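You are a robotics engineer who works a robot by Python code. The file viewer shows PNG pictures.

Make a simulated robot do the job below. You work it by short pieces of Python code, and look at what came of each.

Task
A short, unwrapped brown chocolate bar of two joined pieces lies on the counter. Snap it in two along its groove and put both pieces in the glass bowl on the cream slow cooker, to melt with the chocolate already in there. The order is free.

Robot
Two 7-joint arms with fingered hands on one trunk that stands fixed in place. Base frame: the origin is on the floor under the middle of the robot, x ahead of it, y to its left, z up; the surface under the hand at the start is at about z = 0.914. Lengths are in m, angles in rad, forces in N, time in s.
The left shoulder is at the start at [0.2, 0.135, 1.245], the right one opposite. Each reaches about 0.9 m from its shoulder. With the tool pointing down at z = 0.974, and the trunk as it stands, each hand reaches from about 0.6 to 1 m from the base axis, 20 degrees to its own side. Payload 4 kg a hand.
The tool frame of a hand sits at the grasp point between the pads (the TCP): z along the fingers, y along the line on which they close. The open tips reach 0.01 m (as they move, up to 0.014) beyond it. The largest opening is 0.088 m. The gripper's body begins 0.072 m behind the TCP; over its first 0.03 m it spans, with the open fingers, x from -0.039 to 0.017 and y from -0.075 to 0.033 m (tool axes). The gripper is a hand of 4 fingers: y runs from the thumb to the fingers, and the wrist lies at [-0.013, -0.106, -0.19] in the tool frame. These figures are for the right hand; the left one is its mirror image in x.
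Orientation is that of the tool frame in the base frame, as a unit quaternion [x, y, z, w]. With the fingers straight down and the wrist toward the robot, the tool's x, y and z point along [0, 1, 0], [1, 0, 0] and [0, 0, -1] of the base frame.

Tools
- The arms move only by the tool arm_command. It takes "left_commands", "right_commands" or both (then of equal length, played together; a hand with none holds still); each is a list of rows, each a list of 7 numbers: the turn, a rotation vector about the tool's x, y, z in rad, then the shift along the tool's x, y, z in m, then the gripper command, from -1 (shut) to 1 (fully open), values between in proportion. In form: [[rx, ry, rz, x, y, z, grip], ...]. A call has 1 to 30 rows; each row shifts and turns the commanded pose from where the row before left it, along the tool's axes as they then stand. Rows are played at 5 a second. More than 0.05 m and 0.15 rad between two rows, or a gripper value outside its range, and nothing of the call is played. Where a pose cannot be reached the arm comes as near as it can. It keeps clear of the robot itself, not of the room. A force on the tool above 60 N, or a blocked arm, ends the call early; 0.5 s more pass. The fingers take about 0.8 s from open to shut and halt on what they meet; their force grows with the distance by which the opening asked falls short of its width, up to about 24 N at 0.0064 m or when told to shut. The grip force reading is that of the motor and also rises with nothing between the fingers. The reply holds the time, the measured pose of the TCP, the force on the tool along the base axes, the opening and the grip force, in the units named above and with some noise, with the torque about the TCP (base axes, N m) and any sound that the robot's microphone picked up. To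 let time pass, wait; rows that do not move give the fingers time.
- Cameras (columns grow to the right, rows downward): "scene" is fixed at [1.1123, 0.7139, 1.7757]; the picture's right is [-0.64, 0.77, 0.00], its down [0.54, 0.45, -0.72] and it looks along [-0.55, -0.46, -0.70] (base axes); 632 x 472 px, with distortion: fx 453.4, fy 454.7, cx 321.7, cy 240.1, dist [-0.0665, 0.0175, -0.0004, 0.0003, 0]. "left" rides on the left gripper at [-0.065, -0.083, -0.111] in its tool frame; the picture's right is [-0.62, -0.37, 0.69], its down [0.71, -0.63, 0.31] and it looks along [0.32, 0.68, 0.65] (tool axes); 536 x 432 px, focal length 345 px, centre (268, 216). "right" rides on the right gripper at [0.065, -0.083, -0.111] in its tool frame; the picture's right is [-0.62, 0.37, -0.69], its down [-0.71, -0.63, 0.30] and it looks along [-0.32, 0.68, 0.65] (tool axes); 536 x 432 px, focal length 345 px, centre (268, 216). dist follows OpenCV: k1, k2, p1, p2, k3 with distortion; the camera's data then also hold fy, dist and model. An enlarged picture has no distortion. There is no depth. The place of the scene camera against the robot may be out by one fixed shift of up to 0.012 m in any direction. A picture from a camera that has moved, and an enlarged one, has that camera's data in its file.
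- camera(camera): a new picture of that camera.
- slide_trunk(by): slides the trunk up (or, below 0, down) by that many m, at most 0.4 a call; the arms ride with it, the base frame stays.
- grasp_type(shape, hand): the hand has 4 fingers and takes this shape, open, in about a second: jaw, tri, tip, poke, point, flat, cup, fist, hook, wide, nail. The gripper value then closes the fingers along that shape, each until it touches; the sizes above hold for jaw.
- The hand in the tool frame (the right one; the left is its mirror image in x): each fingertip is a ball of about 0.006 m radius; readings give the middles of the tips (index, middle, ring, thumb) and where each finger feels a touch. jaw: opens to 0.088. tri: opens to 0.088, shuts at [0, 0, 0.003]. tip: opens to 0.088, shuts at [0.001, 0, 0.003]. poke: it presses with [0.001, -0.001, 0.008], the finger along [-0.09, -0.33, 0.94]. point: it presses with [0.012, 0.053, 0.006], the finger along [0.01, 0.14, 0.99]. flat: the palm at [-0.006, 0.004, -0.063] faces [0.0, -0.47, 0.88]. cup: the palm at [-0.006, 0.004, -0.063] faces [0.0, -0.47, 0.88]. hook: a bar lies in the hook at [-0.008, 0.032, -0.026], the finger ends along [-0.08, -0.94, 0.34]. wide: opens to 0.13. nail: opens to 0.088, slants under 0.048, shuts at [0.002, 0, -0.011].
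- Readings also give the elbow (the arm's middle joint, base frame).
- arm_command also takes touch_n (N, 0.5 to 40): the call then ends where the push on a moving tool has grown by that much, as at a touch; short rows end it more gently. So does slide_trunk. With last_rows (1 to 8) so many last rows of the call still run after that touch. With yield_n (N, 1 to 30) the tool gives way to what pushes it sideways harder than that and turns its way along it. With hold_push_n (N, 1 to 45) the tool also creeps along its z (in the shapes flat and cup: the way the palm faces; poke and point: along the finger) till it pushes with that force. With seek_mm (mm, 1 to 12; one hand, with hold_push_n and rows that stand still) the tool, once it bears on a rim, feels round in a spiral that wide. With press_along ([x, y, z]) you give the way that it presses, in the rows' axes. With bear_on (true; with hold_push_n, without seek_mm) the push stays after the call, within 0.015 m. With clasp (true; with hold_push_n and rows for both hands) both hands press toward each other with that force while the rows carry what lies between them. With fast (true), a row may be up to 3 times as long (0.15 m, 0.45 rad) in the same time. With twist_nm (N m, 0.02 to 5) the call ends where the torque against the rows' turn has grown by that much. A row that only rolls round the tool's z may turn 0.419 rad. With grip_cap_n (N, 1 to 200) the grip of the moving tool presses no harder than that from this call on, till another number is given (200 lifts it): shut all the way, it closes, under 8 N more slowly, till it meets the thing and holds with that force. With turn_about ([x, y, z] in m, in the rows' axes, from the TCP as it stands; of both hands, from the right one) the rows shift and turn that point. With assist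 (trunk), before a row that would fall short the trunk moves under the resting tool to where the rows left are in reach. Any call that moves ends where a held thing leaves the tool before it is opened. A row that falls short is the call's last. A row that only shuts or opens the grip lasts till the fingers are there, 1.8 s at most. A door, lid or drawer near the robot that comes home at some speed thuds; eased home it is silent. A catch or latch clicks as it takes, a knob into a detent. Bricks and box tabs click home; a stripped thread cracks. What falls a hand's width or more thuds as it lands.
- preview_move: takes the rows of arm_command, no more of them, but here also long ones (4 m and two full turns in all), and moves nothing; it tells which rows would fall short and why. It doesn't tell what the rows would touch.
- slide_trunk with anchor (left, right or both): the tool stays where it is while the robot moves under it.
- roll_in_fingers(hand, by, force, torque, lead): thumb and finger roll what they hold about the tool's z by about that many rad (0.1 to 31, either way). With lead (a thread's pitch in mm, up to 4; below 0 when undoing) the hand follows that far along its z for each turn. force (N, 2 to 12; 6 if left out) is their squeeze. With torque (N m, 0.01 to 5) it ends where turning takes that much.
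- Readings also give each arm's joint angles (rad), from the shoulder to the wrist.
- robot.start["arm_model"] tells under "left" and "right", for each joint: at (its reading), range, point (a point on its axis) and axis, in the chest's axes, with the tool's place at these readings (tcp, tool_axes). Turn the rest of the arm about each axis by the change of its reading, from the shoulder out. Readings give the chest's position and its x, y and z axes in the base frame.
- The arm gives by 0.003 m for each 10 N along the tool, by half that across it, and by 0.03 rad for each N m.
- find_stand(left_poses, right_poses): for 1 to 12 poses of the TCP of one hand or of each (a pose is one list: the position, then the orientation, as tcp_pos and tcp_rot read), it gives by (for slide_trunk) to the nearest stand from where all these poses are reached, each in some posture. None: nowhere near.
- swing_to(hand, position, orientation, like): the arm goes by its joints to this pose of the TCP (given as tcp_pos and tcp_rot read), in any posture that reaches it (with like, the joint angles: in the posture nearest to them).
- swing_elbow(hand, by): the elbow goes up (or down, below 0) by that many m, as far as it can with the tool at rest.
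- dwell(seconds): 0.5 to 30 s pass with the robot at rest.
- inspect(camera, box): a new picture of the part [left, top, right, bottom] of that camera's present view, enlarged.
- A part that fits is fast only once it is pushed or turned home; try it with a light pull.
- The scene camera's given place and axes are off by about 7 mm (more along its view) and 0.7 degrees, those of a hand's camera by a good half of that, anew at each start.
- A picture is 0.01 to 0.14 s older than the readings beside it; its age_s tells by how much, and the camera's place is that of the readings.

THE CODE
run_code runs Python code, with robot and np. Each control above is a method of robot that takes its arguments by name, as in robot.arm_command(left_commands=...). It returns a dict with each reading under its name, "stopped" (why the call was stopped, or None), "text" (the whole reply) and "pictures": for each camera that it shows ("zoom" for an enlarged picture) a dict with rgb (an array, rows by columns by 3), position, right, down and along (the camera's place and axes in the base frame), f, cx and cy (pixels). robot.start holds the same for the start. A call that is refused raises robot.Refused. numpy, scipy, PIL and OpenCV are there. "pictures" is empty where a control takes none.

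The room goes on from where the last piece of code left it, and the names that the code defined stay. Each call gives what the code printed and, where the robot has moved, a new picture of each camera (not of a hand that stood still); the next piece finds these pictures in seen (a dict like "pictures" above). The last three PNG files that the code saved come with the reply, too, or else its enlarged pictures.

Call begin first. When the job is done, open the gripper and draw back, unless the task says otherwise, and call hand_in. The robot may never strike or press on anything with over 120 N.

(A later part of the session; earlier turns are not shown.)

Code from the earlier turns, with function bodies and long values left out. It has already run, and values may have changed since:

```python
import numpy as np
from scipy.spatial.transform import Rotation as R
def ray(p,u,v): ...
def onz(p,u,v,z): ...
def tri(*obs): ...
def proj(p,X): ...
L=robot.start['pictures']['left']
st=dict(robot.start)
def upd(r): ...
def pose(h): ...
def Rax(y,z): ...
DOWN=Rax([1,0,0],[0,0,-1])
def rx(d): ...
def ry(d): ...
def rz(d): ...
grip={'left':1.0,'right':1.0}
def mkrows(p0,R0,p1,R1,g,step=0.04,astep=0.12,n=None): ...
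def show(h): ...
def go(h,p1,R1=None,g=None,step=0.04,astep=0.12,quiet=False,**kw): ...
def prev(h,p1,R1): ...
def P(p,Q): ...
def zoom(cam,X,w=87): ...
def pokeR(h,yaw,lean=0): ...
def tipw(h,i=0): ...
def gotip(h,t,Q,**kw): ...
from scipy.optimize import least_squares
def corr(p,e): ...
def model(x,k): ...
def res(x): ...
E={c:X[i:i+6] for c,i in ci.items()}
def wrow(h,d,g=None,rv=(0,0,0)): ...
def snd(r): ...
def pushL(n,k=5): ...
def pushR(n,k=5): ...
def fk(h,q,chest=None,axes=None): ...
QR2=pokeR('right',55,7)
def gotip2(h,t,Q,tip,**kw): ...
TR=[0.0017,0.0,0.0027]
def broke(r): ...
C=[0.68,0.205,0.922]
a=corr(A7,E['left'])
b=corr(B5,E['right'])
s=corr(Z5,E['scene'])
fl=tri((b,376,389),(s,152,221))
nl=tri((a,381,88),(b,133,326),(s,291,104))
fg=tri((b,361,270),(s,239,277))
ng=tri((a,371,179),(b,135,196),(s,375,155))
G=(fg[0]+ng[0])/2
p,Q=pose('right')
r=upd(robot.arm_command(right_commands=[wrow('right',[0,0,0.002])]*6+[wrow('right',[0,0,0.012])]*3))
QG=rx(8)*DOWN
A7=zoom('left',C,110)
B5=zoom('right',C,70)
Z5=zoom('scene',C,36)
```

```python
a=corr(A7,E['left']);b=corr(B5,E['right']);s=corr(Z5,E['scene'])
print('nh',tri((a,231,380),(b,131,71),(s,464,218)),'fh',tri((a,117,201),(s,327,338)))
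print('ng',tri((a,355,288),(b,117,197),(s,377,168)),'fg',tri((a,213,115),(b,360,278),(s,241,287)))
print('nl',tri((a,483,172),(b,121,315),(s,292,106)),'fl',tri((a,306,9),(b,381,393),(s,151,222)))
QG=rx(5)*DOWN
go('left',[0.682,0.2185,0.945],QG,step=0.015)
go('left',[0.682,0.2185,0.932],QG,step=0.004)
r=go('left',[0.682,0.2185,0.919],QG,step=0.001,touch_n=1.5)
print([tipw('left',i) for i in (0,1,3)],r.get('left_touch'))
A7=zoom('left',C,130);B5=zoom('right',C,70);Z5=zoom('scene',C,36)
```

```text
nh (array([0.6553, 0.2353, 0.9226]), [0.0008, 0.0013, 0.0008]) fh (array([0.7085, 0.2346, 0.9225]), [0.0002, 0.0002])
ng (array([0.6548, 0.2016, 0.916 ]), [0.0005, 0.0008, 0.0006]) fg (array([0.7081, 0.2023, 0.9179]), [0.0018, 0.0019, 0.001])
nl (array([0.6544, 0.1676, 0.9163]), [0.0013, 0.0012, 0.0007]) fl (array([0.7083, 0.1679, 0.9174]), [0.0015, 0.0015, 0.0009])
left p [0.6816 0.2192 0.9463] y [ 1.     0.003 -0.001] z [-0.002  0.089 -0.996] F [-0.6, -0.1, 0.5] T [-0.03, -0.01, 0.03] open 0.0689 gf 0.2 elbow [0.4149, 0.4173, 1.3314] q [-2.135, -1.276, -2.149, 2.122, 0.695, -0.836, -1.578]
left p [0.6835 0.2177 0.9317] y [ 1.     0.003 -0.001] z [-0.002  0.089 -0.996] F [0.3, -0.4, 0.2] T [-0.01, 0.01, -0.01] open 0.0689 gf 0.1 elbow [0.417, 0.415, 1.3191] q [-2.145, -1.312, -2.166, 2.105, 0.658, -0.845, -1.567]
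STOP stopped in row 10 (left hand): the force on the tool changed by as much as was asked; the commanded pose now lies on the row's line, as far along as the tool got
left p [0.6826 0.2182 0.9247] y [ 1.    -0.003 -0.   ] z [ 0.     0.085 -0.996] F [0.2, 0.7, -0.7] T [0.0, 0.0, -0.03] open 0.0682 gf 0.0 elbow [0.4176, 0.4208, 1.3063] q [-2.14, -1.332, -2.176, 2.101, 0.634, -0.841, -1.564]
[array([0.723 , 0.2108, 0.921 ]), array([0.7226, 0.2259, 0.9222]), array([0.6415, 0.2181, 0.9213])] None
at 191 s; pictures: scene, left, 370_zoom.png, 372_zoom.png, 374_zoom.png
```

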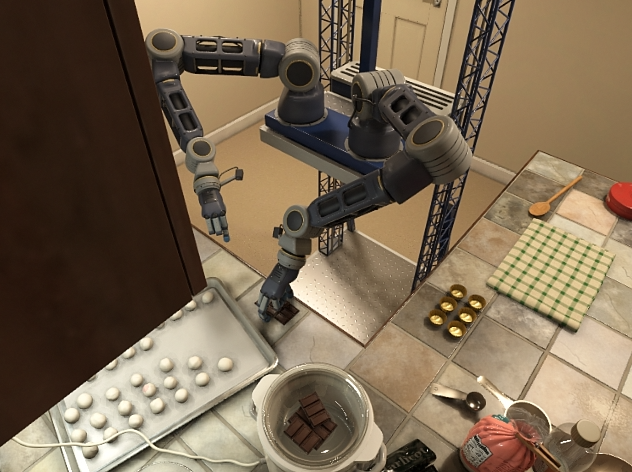

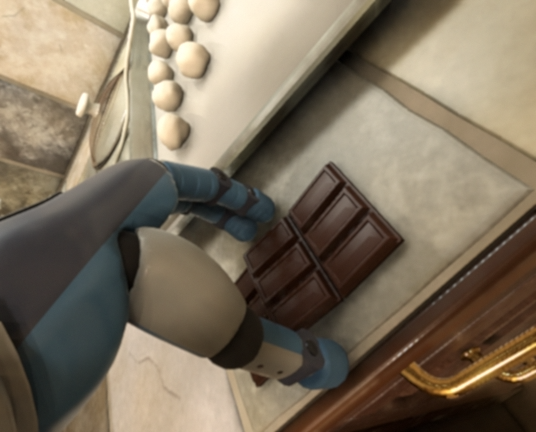

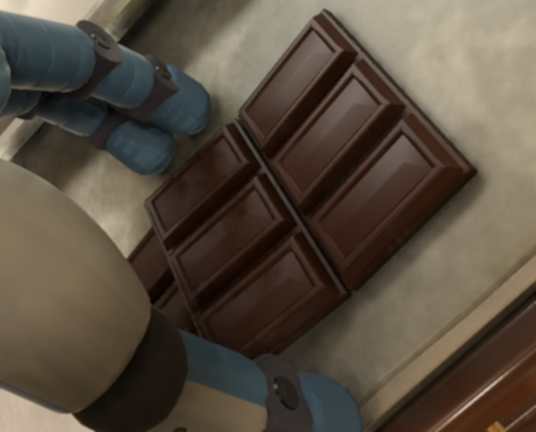

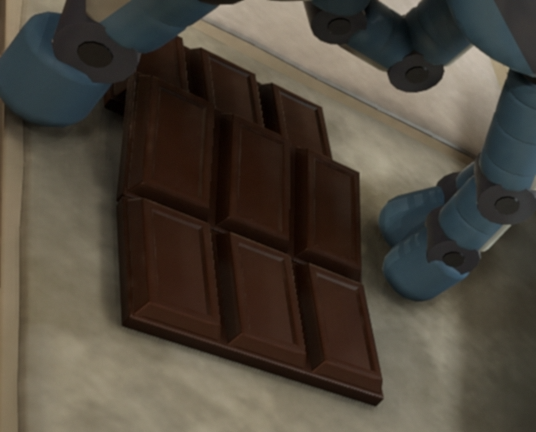

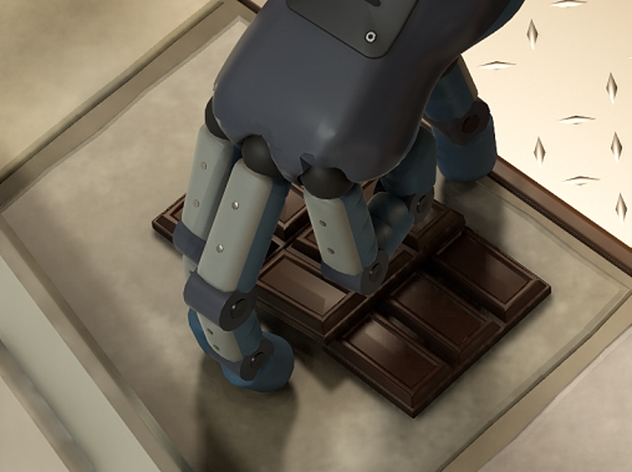

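```python
r=upd(robot.arm_command(left_commands=[wrow('left',[-0.0005,0,-0.0007])]*2+[wrow('left',[0,0,0])]*3));show('left');print(r.get('left_mean force'),r.get('left_touch'))
grip['left']=-1.0
r=upd(robot.arm_command(left_commands=[[0,0,0,0,0,0,-1.0]]*5,grip_cap_n=7));show('left');print(st['left_fingertips'],r.get('left_touch'),r.get('left_mean force'))
r=upd(robot.arm_command(left_commands=[wrow('left',[0,0,0.004])]*5));show('left');print(st['left_fingertips'],r.get('left_touch'),r['stopped'])
A7=zoom('left',[0.68,0.21,0.94],130);B5=zoom('right',[0.68,0.21,0.93],70);Z5=zoom('scene',C,36)
```

```text
left p [0.682  0.2184 0.9237] y [ 1.    -0.002  0.003] z [ 0.003  0.085 -0.996] F [-0.7, 0.8, 2.6] T [-0.02, -0.04, 0.04] open 0.0682 gf 0.0 elbow [0.4168, 0.4182, 1.3088] q [-2.136, -1.333, -2.176, 2.103, 0.627, -0.843, -1.562]
[-0.36, 0.26, 1.94] [[-0.0104, 0.0422, 0.0087], None, None, None]
left p [0.682  0.2178 0.9259] y [ 1.    -0.004  0.005] z [ 0.006  0.085 -0.996] F [0.1, 0.2, 4.5] T [-0.04, -0.19, 0.01] open 0.0509 gf 6.9 elbow [0.4168, 0.4182, 1.3088] q [-2.135, -1.333, -2.175, 2.105, 0.623, -0.843, -1.56]
[[-0.007, 0.0305, 0.0036], [0.0076, 0.0299, 0.0033], [0.0213, -0.006, -0.0494], [-0.0002, -0.0316, 0.0033]] [[-0.0099, 0.0295, 0.0082], [0.0064, 0.026, 0.0034], None, [0.0002, -0.0278, 0.0029]] [0.64, 0.22, 3.15]
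left p [0.6807 0.2182 0.9418] y [ 1.    -0.004 -0.003] z [-0.003  0.088 -0.996] F [0.2, -0.3, -0.7] T [0.01, -0.02, -0.05] open 0.0504 gf 6.8 elbow [0.413, 0.4132, 1.3268] q [-2.133, -1.281, -2.157, 2.124, 0.679, -0.829, -1.569]
[[-0.007, 0.0305, 0.0036], [0.0083, 0.0284, 0.0028], [0.0207, -0.0047, -0.0551], [0.0, -0.0337, 0.0035]] [[-0.0072, 0.0247, 0.0042], [0.0081, 0.0255, 0.003], None, [0.0007, -0.0287, 0.0022]] None
at 196 s; pictures: scene, left, 380_zoom.png, 382_zoom.png, 384_zoom.png
```

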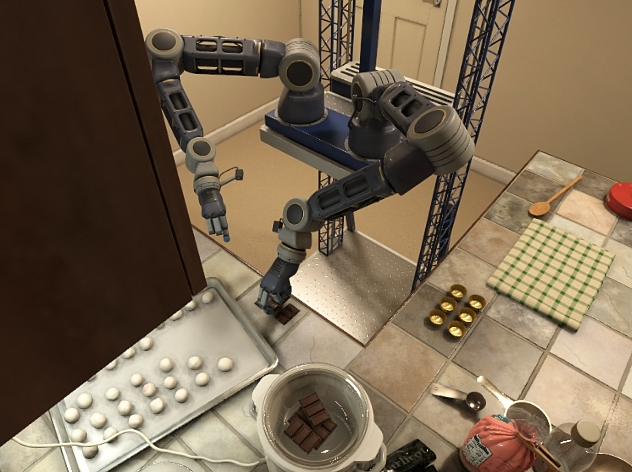

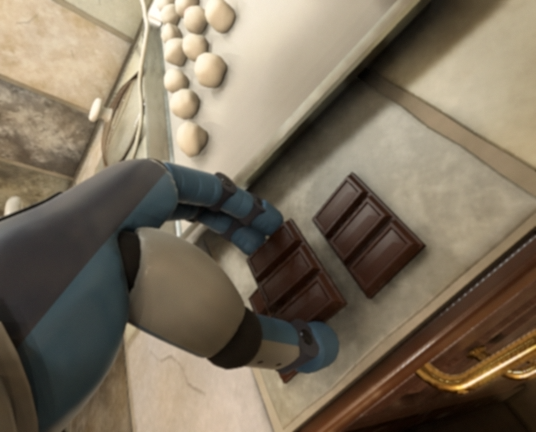

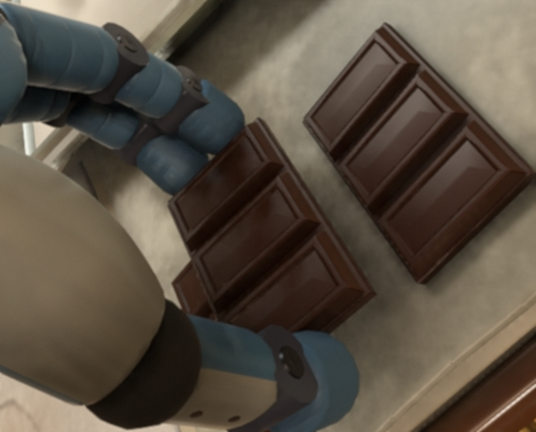

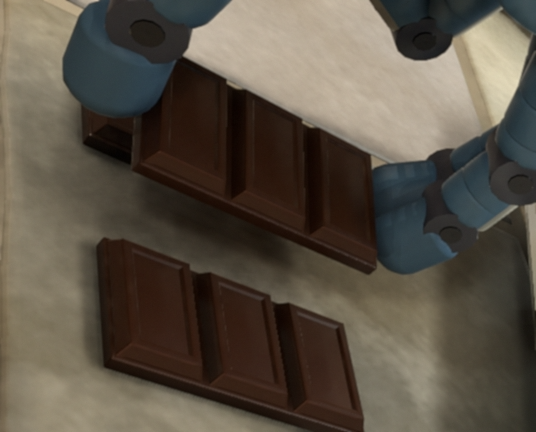

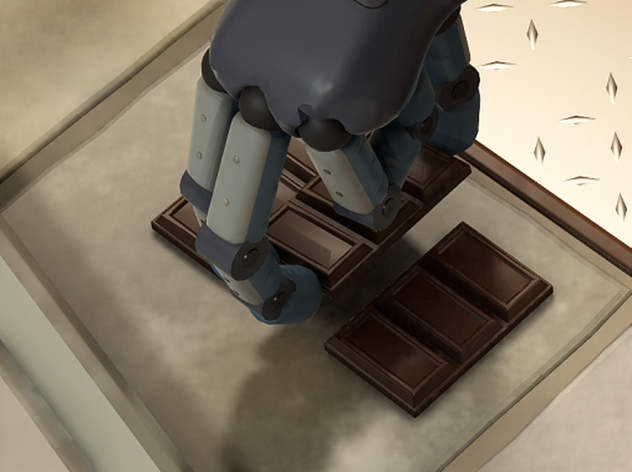

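```python
go('left',[0.69,0.24,1.04],rx(3)*DOWN,step=0.02)
QB=rz(15)*ry(-15)*DOWN
prev('left',[0.75,0.37,1.19],QB)
go('left',[0.72,0.30,1.16],rz(7)*ry(-7)*DOWN,step=0.025,astep=0.06)
go('left',[0.77,0.42,1.19],QB,step=0.025,astep=0.06)
print(st['left_touch'])
A8=zoom('left',[0.88,0.495,1.08],180);Z6=zoom('scene',[0.88,0.495,1.08],90)
```

```text
left p [0.6919 0.2415 1.0401] y [ 1.    -0.003  0.003] z [ 0.003  0.051 -0.999] F [0.1, 0.6, -0.1] T [0.02, 0.0, 0.02] open 0.0503 gf 7.2 elbow [0.3716, 0.4109, 1.4049] q [-2.018, -1.058, -2.009, 2.122, 1.025, -0.675, -1.782]
every row is in reach
left fingertips at the last pose, as now bent (base frame): [[0.777, 0.37, 1.194], [0.773, 0.385, 1.195], [0.724, 0.385, 1.243], [0.717, 0.361, 1.179]]
left p [0.7186 0.3011 1.1619] y [0.984 0.128 0.122] z [ 0.121  0.016 -0.993] F [-0.5, 0.7, -0.2] T [-0.02, -0.02, 0.0] open 0.0504 gf 6.9 elbow [0.3112, 0.3876, 1.4779] q [-1.859, -0.834, -1.892, 2.005, 1.368, -0.515, -1.962]
left p [0.7692 0.4179 1.1878] y [0.933 0.249 0.26 ] z [ 0.252  0.064 -0.966] F [-1.0, -0.1, -0.4] T [-0.03, 0.02, -0.02] open 0.0504 gf 7.2 elbow [0.3115, 0.4102, 1.4508] q [-1.847, -0.925, -1.962, 1.724, 1.356, -0.442, -2.07]
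[[-0.0072, 0.0255, 0.0026], [0.007, 0.0252, 0.0021], None, [0.0, -0.0284, 0.0035]]
at 201 s; pictures: scene, left, 391_zoom.png, 393_zoom.png
```

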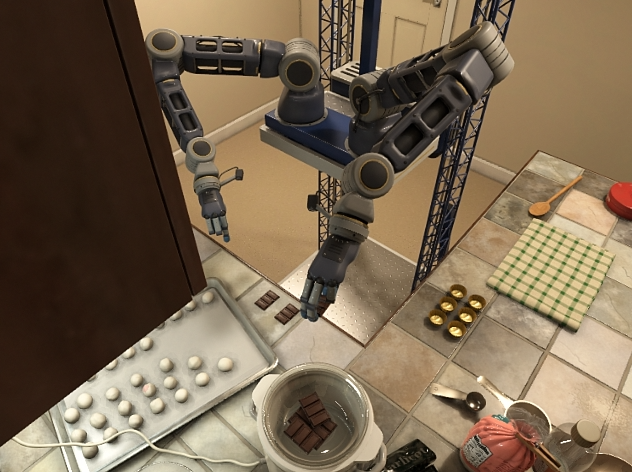

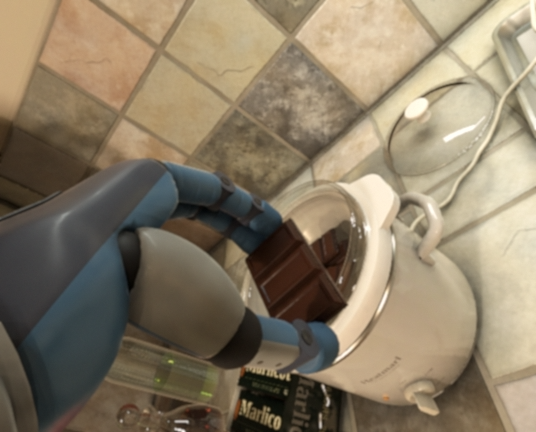

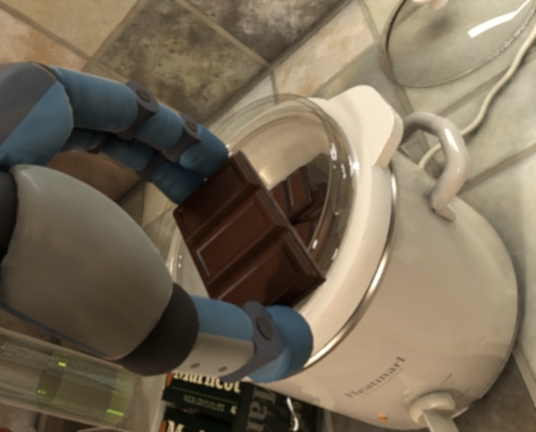

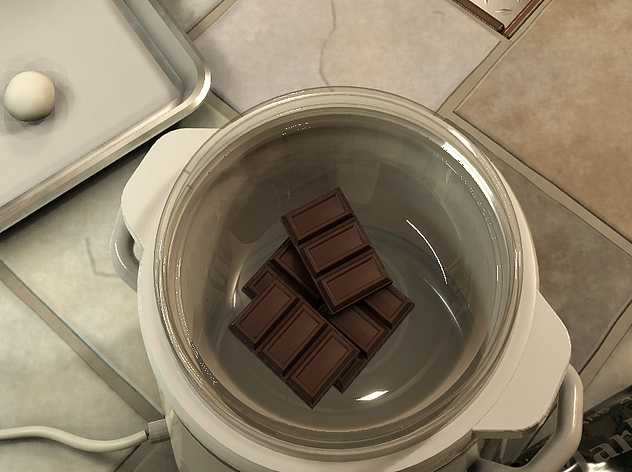

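```python
s=corr(Z6,E['scene']);a=corr(A8,E['left']);l=corr(L,E['left'])
rs=[(340,87),(240,118),(170,205),(153,280),(175,365),(250,430),(345,452),(440,420),(505,340),(524,260),(500,175),(440,115)]
ra=[(280,94),(320,105),(350,150),(356,200),(235,113),(166,255)]
def rr(x):
    return [np.linalg.norm(onz(p,*uv,x[2])[:2]-x[:2])-x[3] for p,pts in ((s,rs),(a,ra)) for uv in pts]
f=least_squares(rr,[0.88,0.495,1.1,0.08]);print(f.x,np.round(f.fun,4));BOWL=f.x
def pnp(p,uv,w,h):
    obj=np.array([[-w/2,-h/2,0],[w/2,-h/2,0],[w/2,h/2,0],[-w/2,h/2,0]])
    def rs_(x): return np.concatenate([proj(p,x[:3]+R.from_rotvec(x[3:]).apply(o))-u for o,u in zip(obj,uv)])
    best=min((least_squares(rs_,np.r_[onz(p,*np.mean(uv,0),1.05),0,0,y]) for y in (0,1.5,3,-1.5)),key=lambda q:q.cost)
    return best.x[:3],R.from_rotvec(best.x[3:]).apply(obj)+best.x[:3],best.cost
print(pnp(s,[(281,217),(332,314),(392,282),(338,186)],0.0535,0.0333))
print(pnp(s,[(229,327),(311,407),(360,350),(275,277)],0.0535,0.0333))
print(tri((s,338,186),(a,310,247)))
for yaw,t in ((25,15),(25,22),(25,30)):
    Q=rz(yaw)*ry(-t)*DOWN
    print(yaw,t);prev('left',[BOWL[0],BOWL[1],1.075],Q)
```

```text
[0.8791 0.5052 1.0934 0.0855] [-0.0004 -0.0027 -0.0047 -0.0026 -0.0003 -0.001   0.0003  0.0004 -0.0006
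  0.0009  0.0015  0.0008  0.0021 -0.0028  0.0003  0.0057  0.0091 -0.006 ]
(array([0.8586, 0.4874, 1.0395]), array([[0.8652, 0.4569, 1.0435],
       [0.8834, 0.5067, 1.0366],
       [0.8521, 0.518 , 1.0354],
       [0.8339, 0.4682, 1.0423]]), np.float64(0.7809792599275417))
(array([0.906 , 0.5019, 1.0425]), array([[0.9223, 0.475 , 1.0436],
       [0.923 , 0.5284, 1.0419],
       [0.8897, 0.5289, 1.0415],
       [0.889 , 0.4754, 1.0431]]), np.float64(2.993742752197133))
(array([0.8452, 0.4757, 1.0692]), [0.0016, 0.0016])
25 15
every row is in reach
left fingertips at the last pose, as now bent (base frame): [[0.909, 0.511, 1.081], [0.902, 0.524, 1.082], [0.854, 0.517, 1.128], [0.851, 0.492, 1.064]]
25 22
every row is in reach
left fingertips at the last pose, as now bent (base frame): [[0.908, 0.511, 1.084], [0.902, 0.523, 1.085], [0.849, 0.514, 1.125], [0.853, 0.493, 1.061]]
25 30
every row is in reach
left fingertips at the last pose, as now bent (base frame): [[0.907, 0.51, 1.088], [0.9, 0.523, 1.089], [0.843, 0.511, 1.122], [0.855, 0.494, 1.057]]
at 201 s; pictures: scene
```

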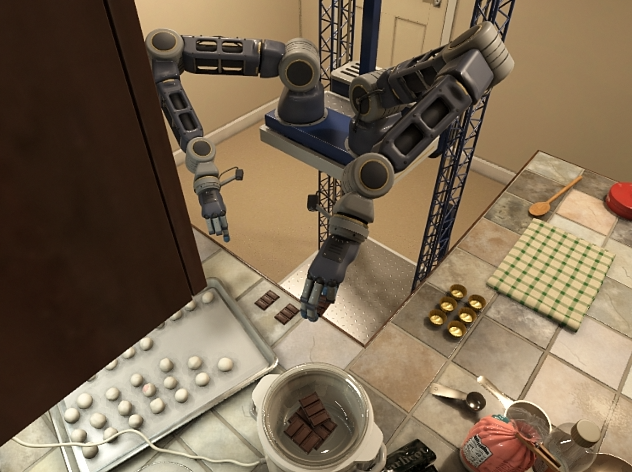

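```python
QB=rz(27)*ry(-11)*DOWN
prev('left',[0.882,0.507,1.15],QB);prev('left',[0.882,0.507,1.06],QB)
go('left',[0.878,0.504,1.155],QB,step=0.02,astep=0.06)
print(st['left_touch'])
A9=zoom('left',[0.88,0.5,1.08],200);Z7=zoom('scene',[0.88,0.495,1.11],100)
```

```text
every row is in reach
left fingertips at the last pose, as now bent (base frame): [[0.911, 0.514, 1.154], [0.905, 0.526, 1.155], [0.86, 0.519, 1.204], [0.854, 0.493, 1.142]]
left hand would fall short: row 3 (row 3: joint 1, 2 at its end (1 is at the shoulder); short by 0.005 m and 0.0 rad; another posture of the arm reaches the last pose; with assist the robot looks for a place from which the rows are in reach)
left fingertips at the last pose, as now bent (base frame): [[0.911, 0.514, 1.064], [0.905, 0.527, 1.064], [0.86, 0.519, 1.114], [0.854, 0.493, 1.052]]
left p [0.878  0.5049 1.1552] y [0.873 0.446 0.197] z [ 0.175  0.088 -0.98 ] F [-0.3, -0.9, 0.2] T [-0.03, 0.03, -0.02] open 0.0503 gf 7.2 elbow [0.4265, 0.4106, 1.3038] q [-2.155, -1.367, -1.695, 0.977, 1.358, -0.845, -2.517]
[[-0.0069, 0.025, 0.0033], [0.007, 0.0251, 0.0031], None, [-0.0002, -0.0297, 0.0036]]
at 203 s; pictures: scene, left, 403_zoom.png, 405_zoom.png
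```

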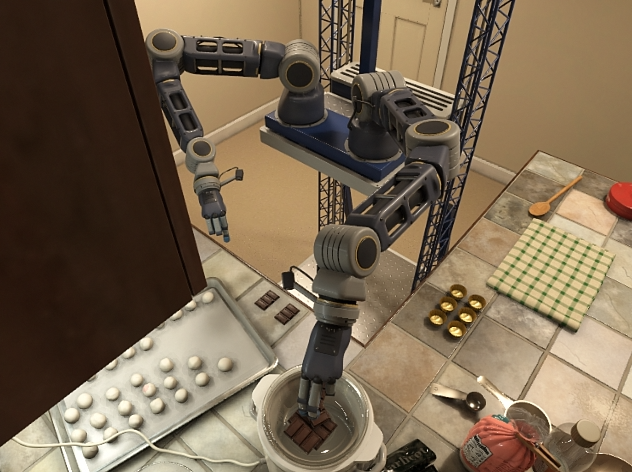

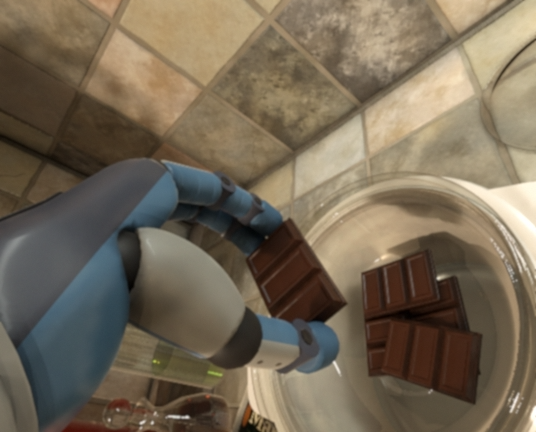

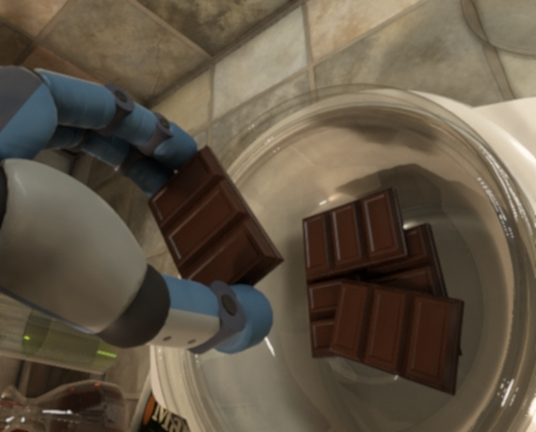

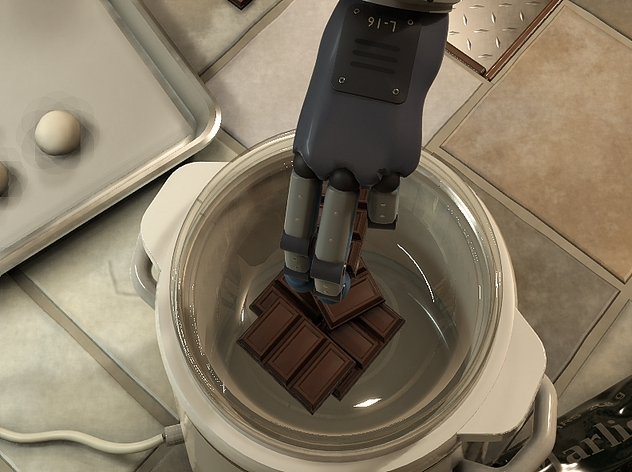

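```python
a9=corr(A9,E['left'])
for us,ua in [((281,217),(463,300)),((338,186),(455,394)),((392,282),(331,354)),((332,314),(342,280)),((229,327),(394,188)),((311,407),(303,219)),((360,350),(307,282)),((414,305),(312,357))]:
    print(tri((s,*us),(a9,*ua)))
ra9=[(370,86),(300,96),(240,130),(450,105),(500,150),(160,380),(157,350)]
def rr(x):
    return [np.linalg.norm(onz(p,*uv,x[2])[:2]-x[:2])-x[3] for p,pts in ((s,rs),(a9,ra9),(a,ra[:4])) for uv in pts]
f=least_squares(rr,[0.88,0.495,1.1,0.08]);print(f.x,np.round(f.fun,4));BOWL=f.x
print(st['chest position'],st['trunk travel left (down, up)'])
prev('left',[0.88,0.505,1.065],QB)
```

```text
(array([0.8688, 0.4606, 1.0537]), [0.0002, 0.0002])
(array([0.8375, 0.4713, 1.0524]), [0.0002, 0.0002])
(array([0.8559, 0.5225, 1.049 ]), [0.0012, 0.0012])
(array([0.8873, 0.5112, 1.0516]), [0.0009, 0.0009])
(array([0.9242, 0.4782, 1.0532]), [0.0, 0.0])
(array([0.9252, 0.5313, 1.0509]), [0.0009, 0.0009])
(array([0.8908, 0.5319, 1.0501]), [0.0013, 0.0013])
(array([0.8562, 0.5363, 1.0443]), [0.001, 0.001])
[0.8786 0.5072 1.096  0.0864] [-0.0019 -0.0031 -0.0042 -0.0019  0.0002 -0.0011 -0.0006 -0.0015 -0.0033
 -0.0021 -0.0014 -0.0017 -0.0009  0.0012  0.0046  0.0004 -0.0002  0.0035
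  0.003   0.0005 -0.0016  0.0031  0.0088]
[0.2034, -0.0001, 1.2392] [-0.699, 0.071]
every row is in reach
left fingertips at the last pose, as now bent (base frame): [[0.909, 0.511, 1.068], [0.903, 0.524, 1.068], [0.858, 0.516, 1.119], [0.851, 0.49, 1.057]]
at 203 s; pictures: scene
```

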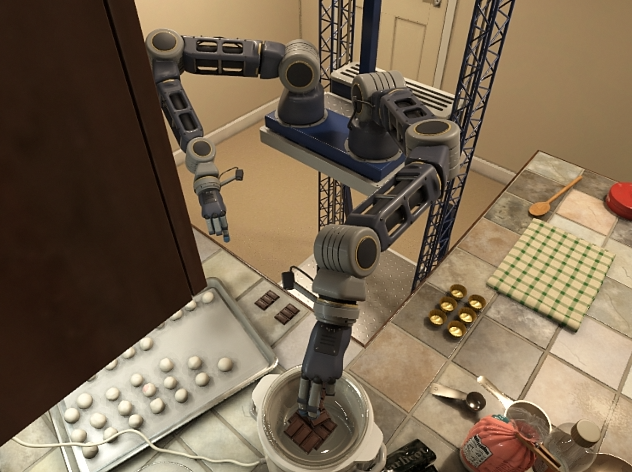

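```python
go('right',[0.62,-0.05,1.12],QR2,step=0.03)
go('right',[0.56,-0.18,1.24],rz(20)*DOWN,step=0.03,astep=0.08)
r=upd(robot.slide_trunk(by=-0.045));show('left')
prev('left',[0.880,0.520,1.06],QB)
go('left',[0.880,0.520,1.10],QB,step=0.008)
go('left',[0.880,0.520,1.082],QB,step=0.004,touch_n=2.5)
r=go('left',[0.880,0.520,1.058],QB,step=0.0015,touch_n=2)
print(r.get('left_touch'))
A9=zoom('left',[0.88,0.52,1.06],200);Z7=zoom('scene',[0.88,0.495,1.11],100)
```

```text
right p [ 0.619  -0.0491  1.1195] y [0.527 0.723 0.446] z [ 0.185  0.415 -0.891] F [-0.8, -0.4, 0.0] T [-0.01, 0.01, -0.01] open 0.0 gf 0.1 elbow [0.3492, -0.4385, 1.3768] q [1.22, 1.161, 1.321, 2.307, -0.131, 0.024, -1.199]
right p [ 0.5621 -0.1824  1.2398] y [ 0.939  0.344 -0.006] z [-0.006 -0.001 -1.   ] F [-0.2, 0.0, 0.4] T [-0.01, 0.01, 0.03] open 0.0 gf 0.0 elbow [0.1877, -0.2296, 1.5973] q [2.073, 0.284, 1.897, 2.328, 0.204, 0.365, -0.761]
left p [0.878  0.5055 1.1102] y [0.874 0.445 0.195] z [ 0.175  0.087 -0.981] F [-0.5, 0.7, -0.6] T [0.02, -0.03, 0.01] open 0.0497 gf 7.4 elbow [0.4262, 0.4109, 1.2613] q [-2.159, -1.379, -1.681, 0.972, 1.342, -0.852, -2.52]
every row is in reach
left fingertips at the last pose, as now bent (base frame): [[0.909, 0.526, 1.063], [0.903, 0.538, 1.063], [0.858, 0.531, 1.113], [0.851, 0.506, 1.051]]
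left p [0.8787 0.5189 1.0999] y [0.874 0.445 0.195] z [ 0.175  0.087 -0.981] F [0.0, 0.2, -0.1] T [-0.02, 0.02, -0.01] open 0.0499 gf 7.4 elbow [0.4327, 0.4148, 1.2381] q [-2.157, -1.466, -1.545, 0.929, 1.239, -0.897, -2.594]
left p [0.8786 0.52   1.0928] y [0.875 0.446 0.19 ] z [ 0.168  0.088 -0.982] F [-0.6, 0.1, 0.1] T [0.0, -0.01, 0.01] open 0.0487 gf 7.2 elbow [0.4269, 0.4109, 1.2358] q [-2.159, -1.456, -1.587, 0.927, 1.267, -0.874, -2.585]
STOP stopped in row 17 (left hand): the force on the tool changed by as much as was asked; the commanded pose now lies on the row's line, as far along as the tool got
left p [0.8793 0.5207 1.0716] y [0.874 0.446 0.191] z [ 0.17   0.087 -0.982] F [0.5, 0.2, 0.4] T [0.02, 0.01, 0.01] open 0.0495 gf 7.6 elbow [0.4323, 0.4126, 1.2337] q [-2.159, -1.468, -1.642, 0.934, 1.272, -0.827, -2.555]
[[-0.0071, 0.0244, 0.0026], [0.0071, 0.0257, 0.0033], None, [-0.0001, -0.0285, 0.0032]]
at 214 s; pictures: scene, right, left, 417_zoom.png, 419_zoom.png
```

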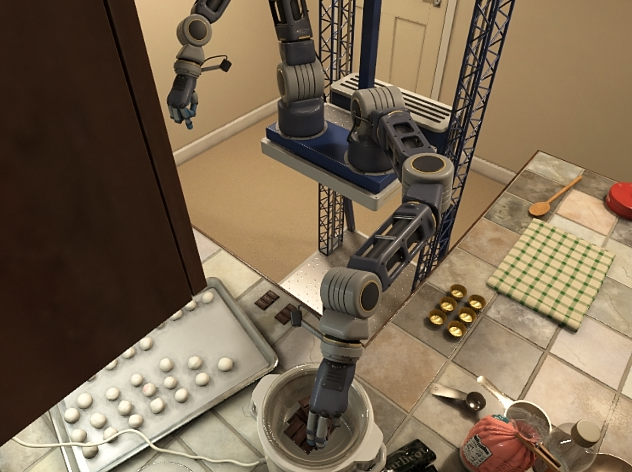

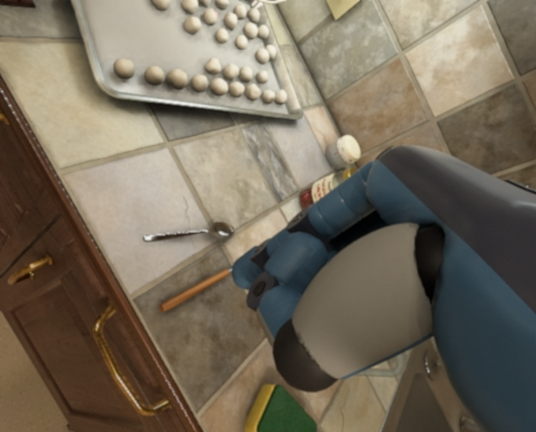

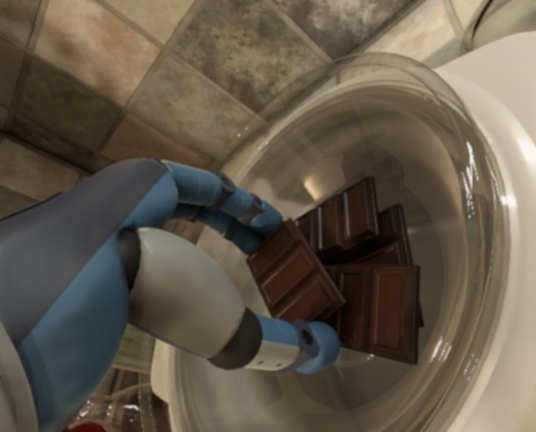

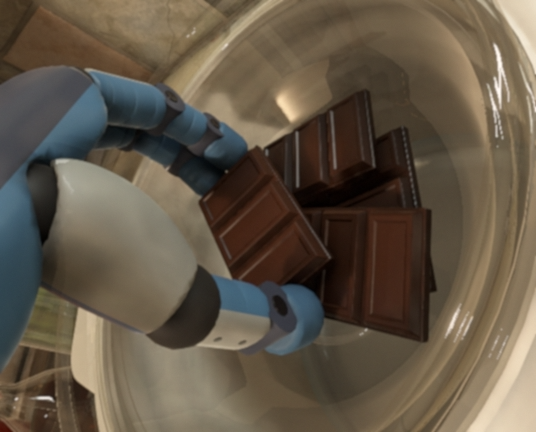

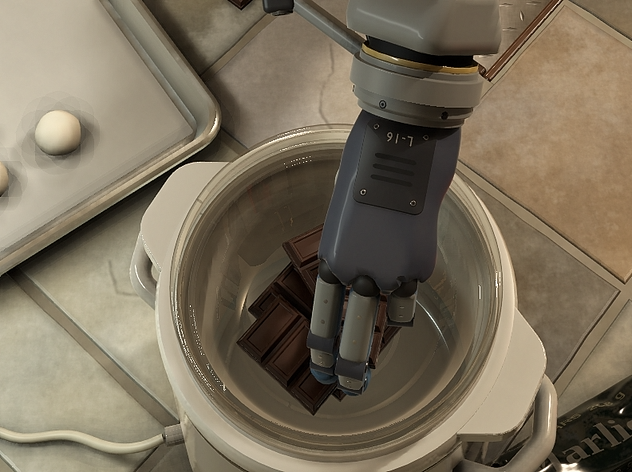

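```python
r=upd(robot.arm_command(left_commands=[wrow('left',[0,0,-0.001])]*5,touch_n=2.5));show('left');print(r['stopped'],r.get('left_touch'))
grip['left']=0.5
r=upd(robot.arm_command(left_commands=[[0,0,0,0,0,0,0.5]]*5));print(st['left_opening'],snd(r),r['stopped'],r.get('left_touch'))
r=upd(robot.arm_command(left_commands=[wrow('left',[0,0,0.005])]*4));show('left')
go('left',[0.875,0.505,1.155],QB,step=0.015)
A9=zoom('left',[0.88,0.51,1.06],150);Z7=zoom('scene',[0.88,0.495,1.11],100)
```

```text
left p [0.8793 0.5208 1.0711] y [0.875 0.446 0.189] z [ 0.169  0.086 -0.982] F [-0.9, 0.2, 1.1] T [-0.02, 0.04, -0.08] open 0.0495 gf 7.1 elbow [0.4323, 0.4126, 1.2337] q [-2.159, -1.47, -1.642, 0.932, 1.272, -0.827, -2.559]
stopped in row 4 (left hand): the force on the tool changed by as much as was asked; the commanded pose now lies on the row's line, as far along as the tool got [[-0.0072, 0.0245, 0.0024], [0.0069, 0.0249, 0.0027], None, [0.0004, -0.0297, 0.0037]]
0.0662 [] None None
left p [0.8777 0.5202 1.0909] y [0.875 0.446 0.19 ] z [ 0.168  0.088 -0.982] F [-0.6, 0.3, 0.3] T [0.0, -0.03, 0.03] open 0.0662 gf 0.1 elbow [0.43, 0.4123, 1.2396] q [-2.159, -1.466, -1.583, 0.927, 1.257, -0.871, -2.583]
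left p [0.8777 0.5147 1.1159] y [0.875 0.446 0.19 ] z [ 0.168  0.088 -0.982] F [-0.1, -0.6, 0.1] T [0.0, 0.0, 0.01] open 0.0662 gf 0.0 elbow [0.4285, 0.4109, 1.2584] q [-2.159, -1.403, -1.614, 0.934, 1.323, -0.885, -2.58]
at 219 s; pictures: scene, left, 426_zoom.png, 428_zoom.png
```

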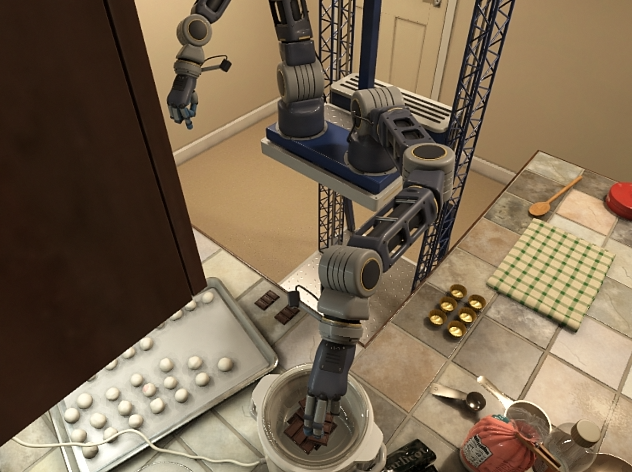

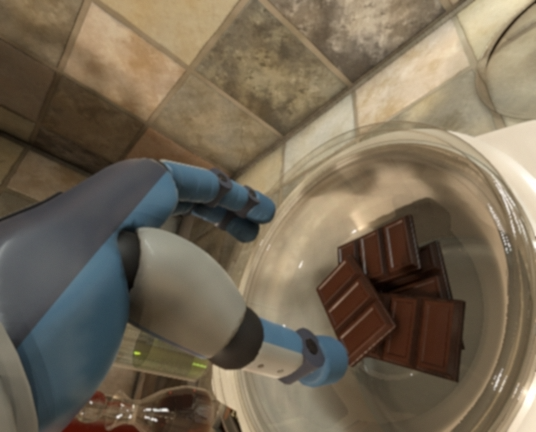

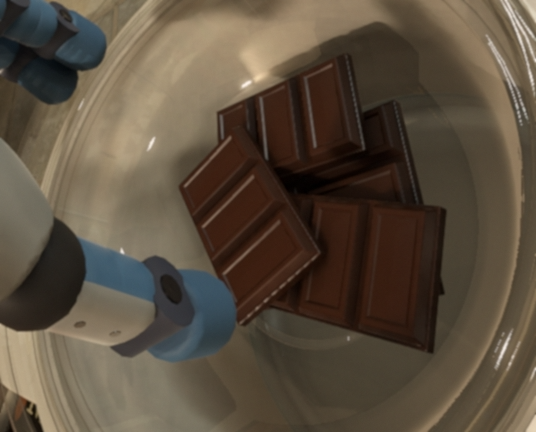

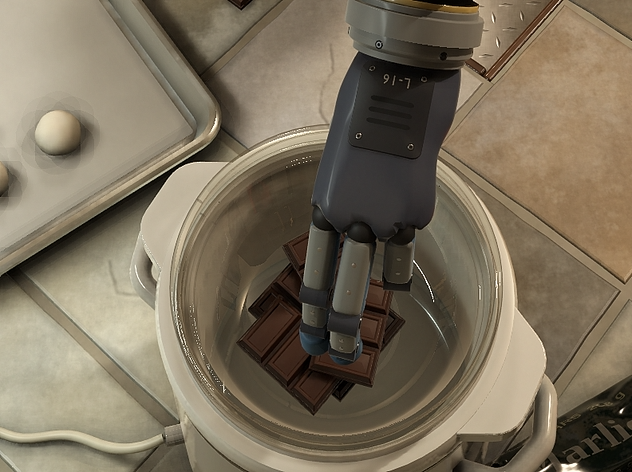

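```python
print(r['text'][-300:])
r=upd(robot.dwell(seconds=0.5));show('left')
r=upd(robot.slide_trunk(by=0.05));show('left');print(st['chest position'])
prev('left',[0.77,0.42,1.19],rz(15)*ry(-15)*DOWN)
r=go('left',[0.84,0.48,1.18],QB,step=0.015);print(r['text'][-400:])
```

```text
1.89, 2.334, 0.211, 0.358, -0.771]
right_elbow: [0.1881, -0.2304, 1.5494]
left joints allow a turn about the tool's z of: [0.175, 0.0]
trunk travel left (down, up): [-0.654, 0.116]
chest position: [0.2028, -0.0009, 1.2006]
chest axes: [[1.0, 0.0, -0.0014], [0.0, 1.0, -0.0003], [0.0014, 0.0003, 1.0]]
left p [0.8777 0.5147 1.1157] y [0.875 0.446 0.19 ] z [ 0.168  0.088 -0.982] F [-1.0, 0.1, -0.4] T [0.0, 0.02, -0.01] open 0.0662 gf 0.1 elbow [0.4274, 0.4086, 1.2572] q [-2.159, -1.405, -1.614, 0.934, 1.321, -0.885, -2.58]
left p [0.8774 0.5139 1.1654] y [0.875 0.446 0.19 ] z [ 0.168  0.088 -0.982] F [0.4, -0.2, 0.0] T [0.01, -0.02, 0.03] open 0.0662 gf 0.0 elbow [0.4284, 0.41, 1.306] q [-2.159, -1.405, -1.611, 0.935, 1.321, -0.888, -2.581]
[0.2022, 0.0001, 1.2466]
every row is in reach
left fingertips at the last pose, as now bent (base frame): [[0.808, 0.423, 1.198], [0.805, 0.437, 1.198], [0.747, 0.436, 1.234], [0.733, 0.41, 1.177]]
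left p [0.8386 0.4801 1.1808] y [0.874 0.447 0.192] z [ 0.169  0.09  -0.981] F [-0.3, -0.5, -0.2] T [0.01, 0.01, -0.01] open 0.0662 gf 0.0 elbow [0.3836, 0.4321, 1.3557] q [-2.028, -1.26, -1.74, 1.265, 1.337, -0.85, -2.314]
396], [-0.0215, -0.0059, -0.0468], [0.0046, -0.0018, -0.0351]]
right_joint angles: [2.068, 0.283, 1.894, 2.332, 0.209, 0.36, -0.768]
right_elbow: [0.1869, -0.2313, 1.6005]
left joints allow a turn about the tool's z of: [0.349, -0.524]
trunk travel left (down, up): [-0.704, 0.066]
chest position: [0.2015, -0.0002, 1.249]
chest axes: [[1.0, 0.0, -0.0013], [0.0, 1.0, -0.0003], [0.0013, 0.0003, 1.0]]
at 222 s; pictures: scene, right, left
```

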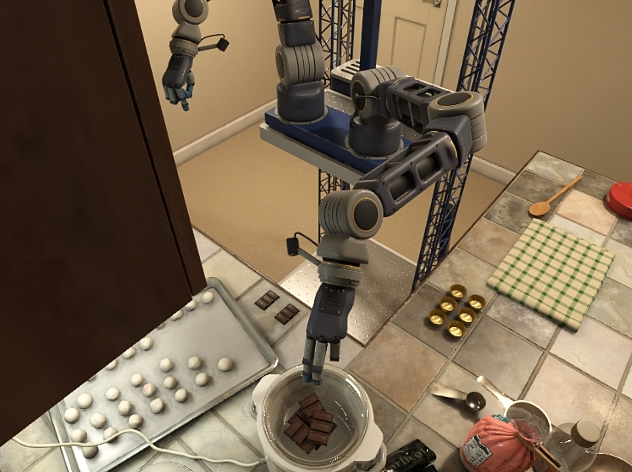

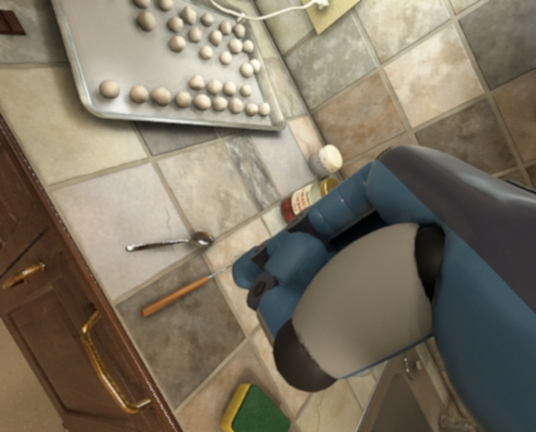

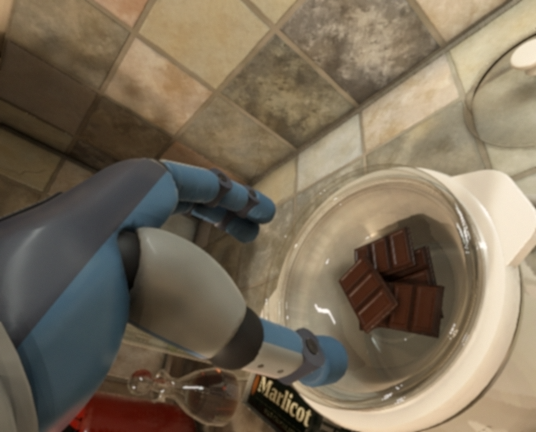

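```python
go('left',[0.77,0.42,1.19],rz(15)*ry(-15)*DOWN,step=0.03,astep=0.08)
go('left',[0.71,0.28,1.13],ry(-5)*DOWN,step=0.03,astep=0.08)
prev('left',[0.6815,0.1845,0.985],DOWN)
go('left',[0.6815,0.1845,0.985],DOWN,step=0.025,astep=0.08)
prev('left',[0.6815,0.1845,0.922],DOWN)
C=[0.6815,0.1845,0.917]
A7=zoom('left',C,100);Z5=zoom('scene',C,36)
```

```text
left p [0.7691 0.4201 1.1894] y [0.933 0.247 0.26 ] z [ 0.254  0.057 -0.965] F [-0.1, 0.2, -1.5] T [0.01, -0.02, -0.02] open 0.0662 gf 0.0 elbow [0.3043, 0.4591, 1.3794] q [-1.773, -1.203, -1.663, 1.721, 1.239, -0.726, -2.215]
left p [0.7108 0.2801 1.1295] y [0.996 0.004 0.09 ] z [ 0.09   0.    -0.996] F [-0.5, -0.2, 0.0] T [-0.03, -0.01, -0.01] open 0.0662 gf 0.1 elbow [0.3184, 0.4488, 1.3853] q [-1.819, -1.169, -1.689, 2.035, 1.269, -0.771, -2.157]
every row is in reach
left fingertips at the last pose, as now bent (base frame): [[0.721, 0.178, 0.983], [0.721, 0.192, 0.983], [0.676, 0.206, 1.032], [0.642, 0.185, 0.983]]
left p [0.6824 0.184  0.9873] y [ 1.    -0.001 -0.001] z [-0.001  0.007 -1.   ] F [0.4, 0.8, 0.8] T [0.01, -0.03, -0.01] open 0.0662 gf 0.0 elbow [0.403, 0.4274, 1.3212] q [-2.08, -1.337, -1.963, 2.162, 0.826, -0.911, -1.686]
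every row is in reach
left fingertips at the last pose, as now bent (base frame): [[0.72, 0.178, 0.918], [0.72, 0.192, 0.918], [0.675, 0.206, 0.967], [0.641, 0.185, 0.918]]
at 227 s; pictures: scene, left, 441_zoom.png, 443_zoom.png
```

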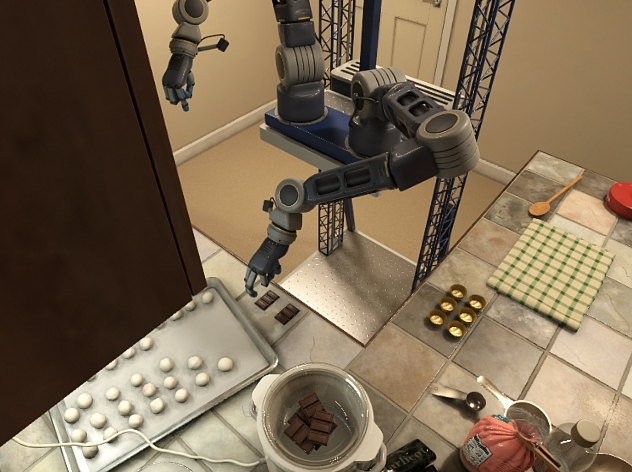

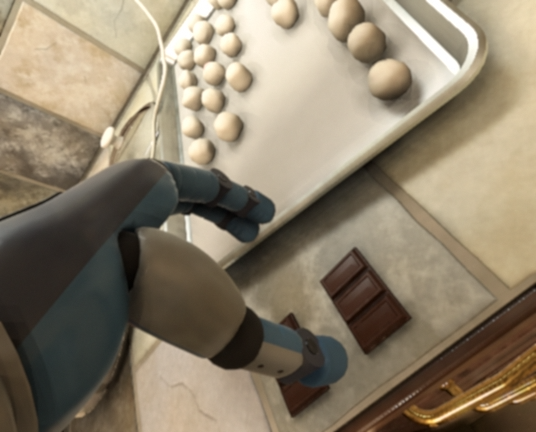

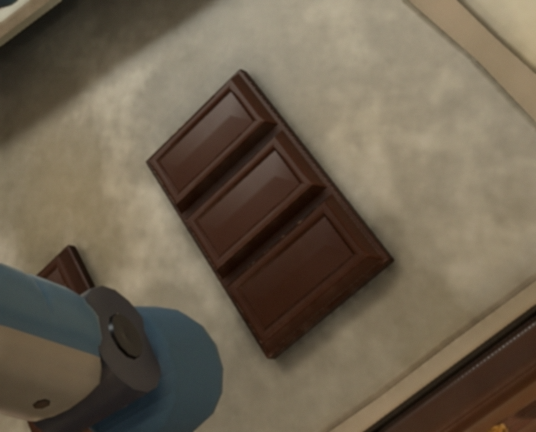

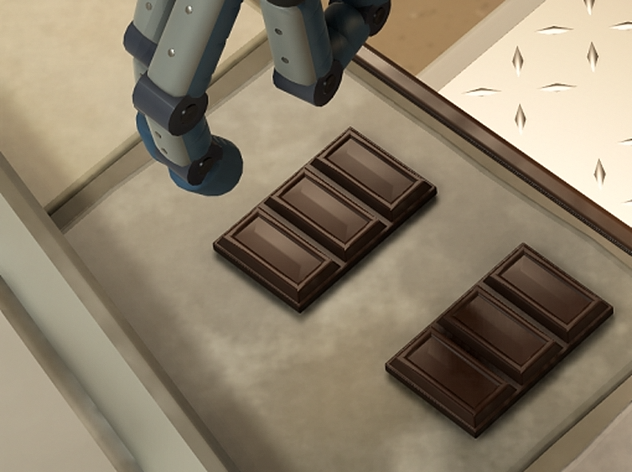

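```python
a=corr(A7,E['left']);s=corr(Z5,E['scene'])
cs=[tri((a,*u),(s,*v))[0] for u,v in [((242,68),(214,243)),((393,259),(349,127)),((270,356),(436,188)),((146,162),(299,305))]]
print(np.array(cs));c=np.mean(cs,0);print(c)
go('left',[c[0],c[1],0.945],DOWN,step=0.015)
go('left',[c[0],c[1],0.930],DOWN,step=0.004)
r=go('left',[c[0],c[1],0.918],DOWN,step=0.001,touch_n=2.5)
print([tipw('left',i) for i in (0,1,3)],r.get('left_touch'))
grip['left']=-1.0
r=upd(robot.arm_command(left_commands=[[0,0,0,0,0,0,-1.0]]*5,grip_cap_n=7));show('left');print(st['left_fingertips'],r.get('left_touch'),r.get('left_mean force'))
r=upd(robot.arm_command(left_commands=[wrow('left',[0,0,0.003])]*6));show('left');print(st['left_fingertips'],r.get('left_touch'),r['stopped'])
A7=zoom('left',[0.68,0.185,0.935],110);Z5=zoom('scene',C,36)
```

```text
[[0.7085 0.1681 0.9167]
 [0.655  0.1674 0.916 ]
 [0.6552 0.201  0.9162]
 [0.7084 0.2014 0.9174]]
[0.6818 0.1845 0.9166]
left p [0.6809 0.184  0.9441] y [ 1.    -0.003 -0.003] z [-0.003 -0.006 -1.   ] F [0.0, -0.7, -0.3] T [0.03, 0.0, -0.01] open 0.0662 gf 0.1 elbow [0.4111, 0.4227, 1.2944] q [-2.112, -1.395, -2.065, 2.126, 0.702, -0.871, -1.614]
left p [0.6828 0.1869 0.929 ] y [ 1.    -0.003  0.001] z [ 0.001 -0.004 -1.   ] F [-0.1, 0.2, 0.1] T [-0.01, -0.02, -0.03] open 0.0662 gf 0.0 elbow [0.4142, 0.4231, 1.2814] q [-2.117, -1.429, -2.089, 2.108, 0.653, -0.876, -1.604]
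STOP stopped in row 9 (left hand): the force on the tool changed by as much as was asked; the commanded pose now lies on the row's line, as far along as the tool got
left p [0.6814 0.186  0.9243] y [ 1.     0.003 -0.001] z [-0.001 -0.001 -1.   ] F [0.4, -0.3, 1.0] T [0.04, -0.03, 0.01] open 0.0662 gf 0.1 elbow [0.4156, 0.4234, 1.2777] q [-2.124, -1.44, -2.096, 2.105, 0.644, -0.887, -1.595]
[array([0.7204, 0.1792, 0.9216]), array([0.7206, 0.1934, 0.9209]), array([0.6418, 0.1855, 0.9212])] [None, [0.0095, 0.0403, 0.0096], None, None]
left p [0.6813 0.1861 0.9245] y [ 1.     0.003 -0.004] z [-0.004 -0.001 -1.   ] F [-0.3, 0.7, 1.4] T [0.01, 0.07, 0.01] open 0.0487 gf 6.9 elbow [0.4161, 0.4236, 1.2802] q [-2.124, -1.438, -2.096, 2.105, 0.648, -0.887, -1.595]
[[-0.0069, 0.0304, 0.0032], [0.0074, 0.0303, 0.0026], [0.0215, -0.0056, -0.0524], [0.0006, -0.0317, 0.0023]] [[-0.007, 0.0261, 0.0042], [0.0064, 0.0261, 0.0042], None, [0.0001, -0.0278, 0.0034]] [-0.23, -0.15, 1.36]
left p [0.6809 0.185  0.9411] y [ 1.     0.003 -0.001] z [-0.001 -0.001 -1.   ] F [-0.7, 0.0, -0.3] T [-0.02, 0.03, 0.03] open 0.042 gf 6.8 elbow [0.4146, 0.4217, 1.2938] q [-2.119, -1.393, -2.073, 2.128, 0.691, -0.883, -1.597]
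[[-0.0075, 0.0267, 0.003], [0.0073, 0.027, 0.0034], [0.0204, -0.0043, -0.055], [-0.0003, -0.0286, 0.0019]] [[-0.0075, 0.0216, 0.004], [0.0075, 0.0223, 0.0031], None, [0.0045, -0.0314, 0.0093]] None
at 235 s; pictures: scene, left, 451_zoom.png, 453_zoom.png
```

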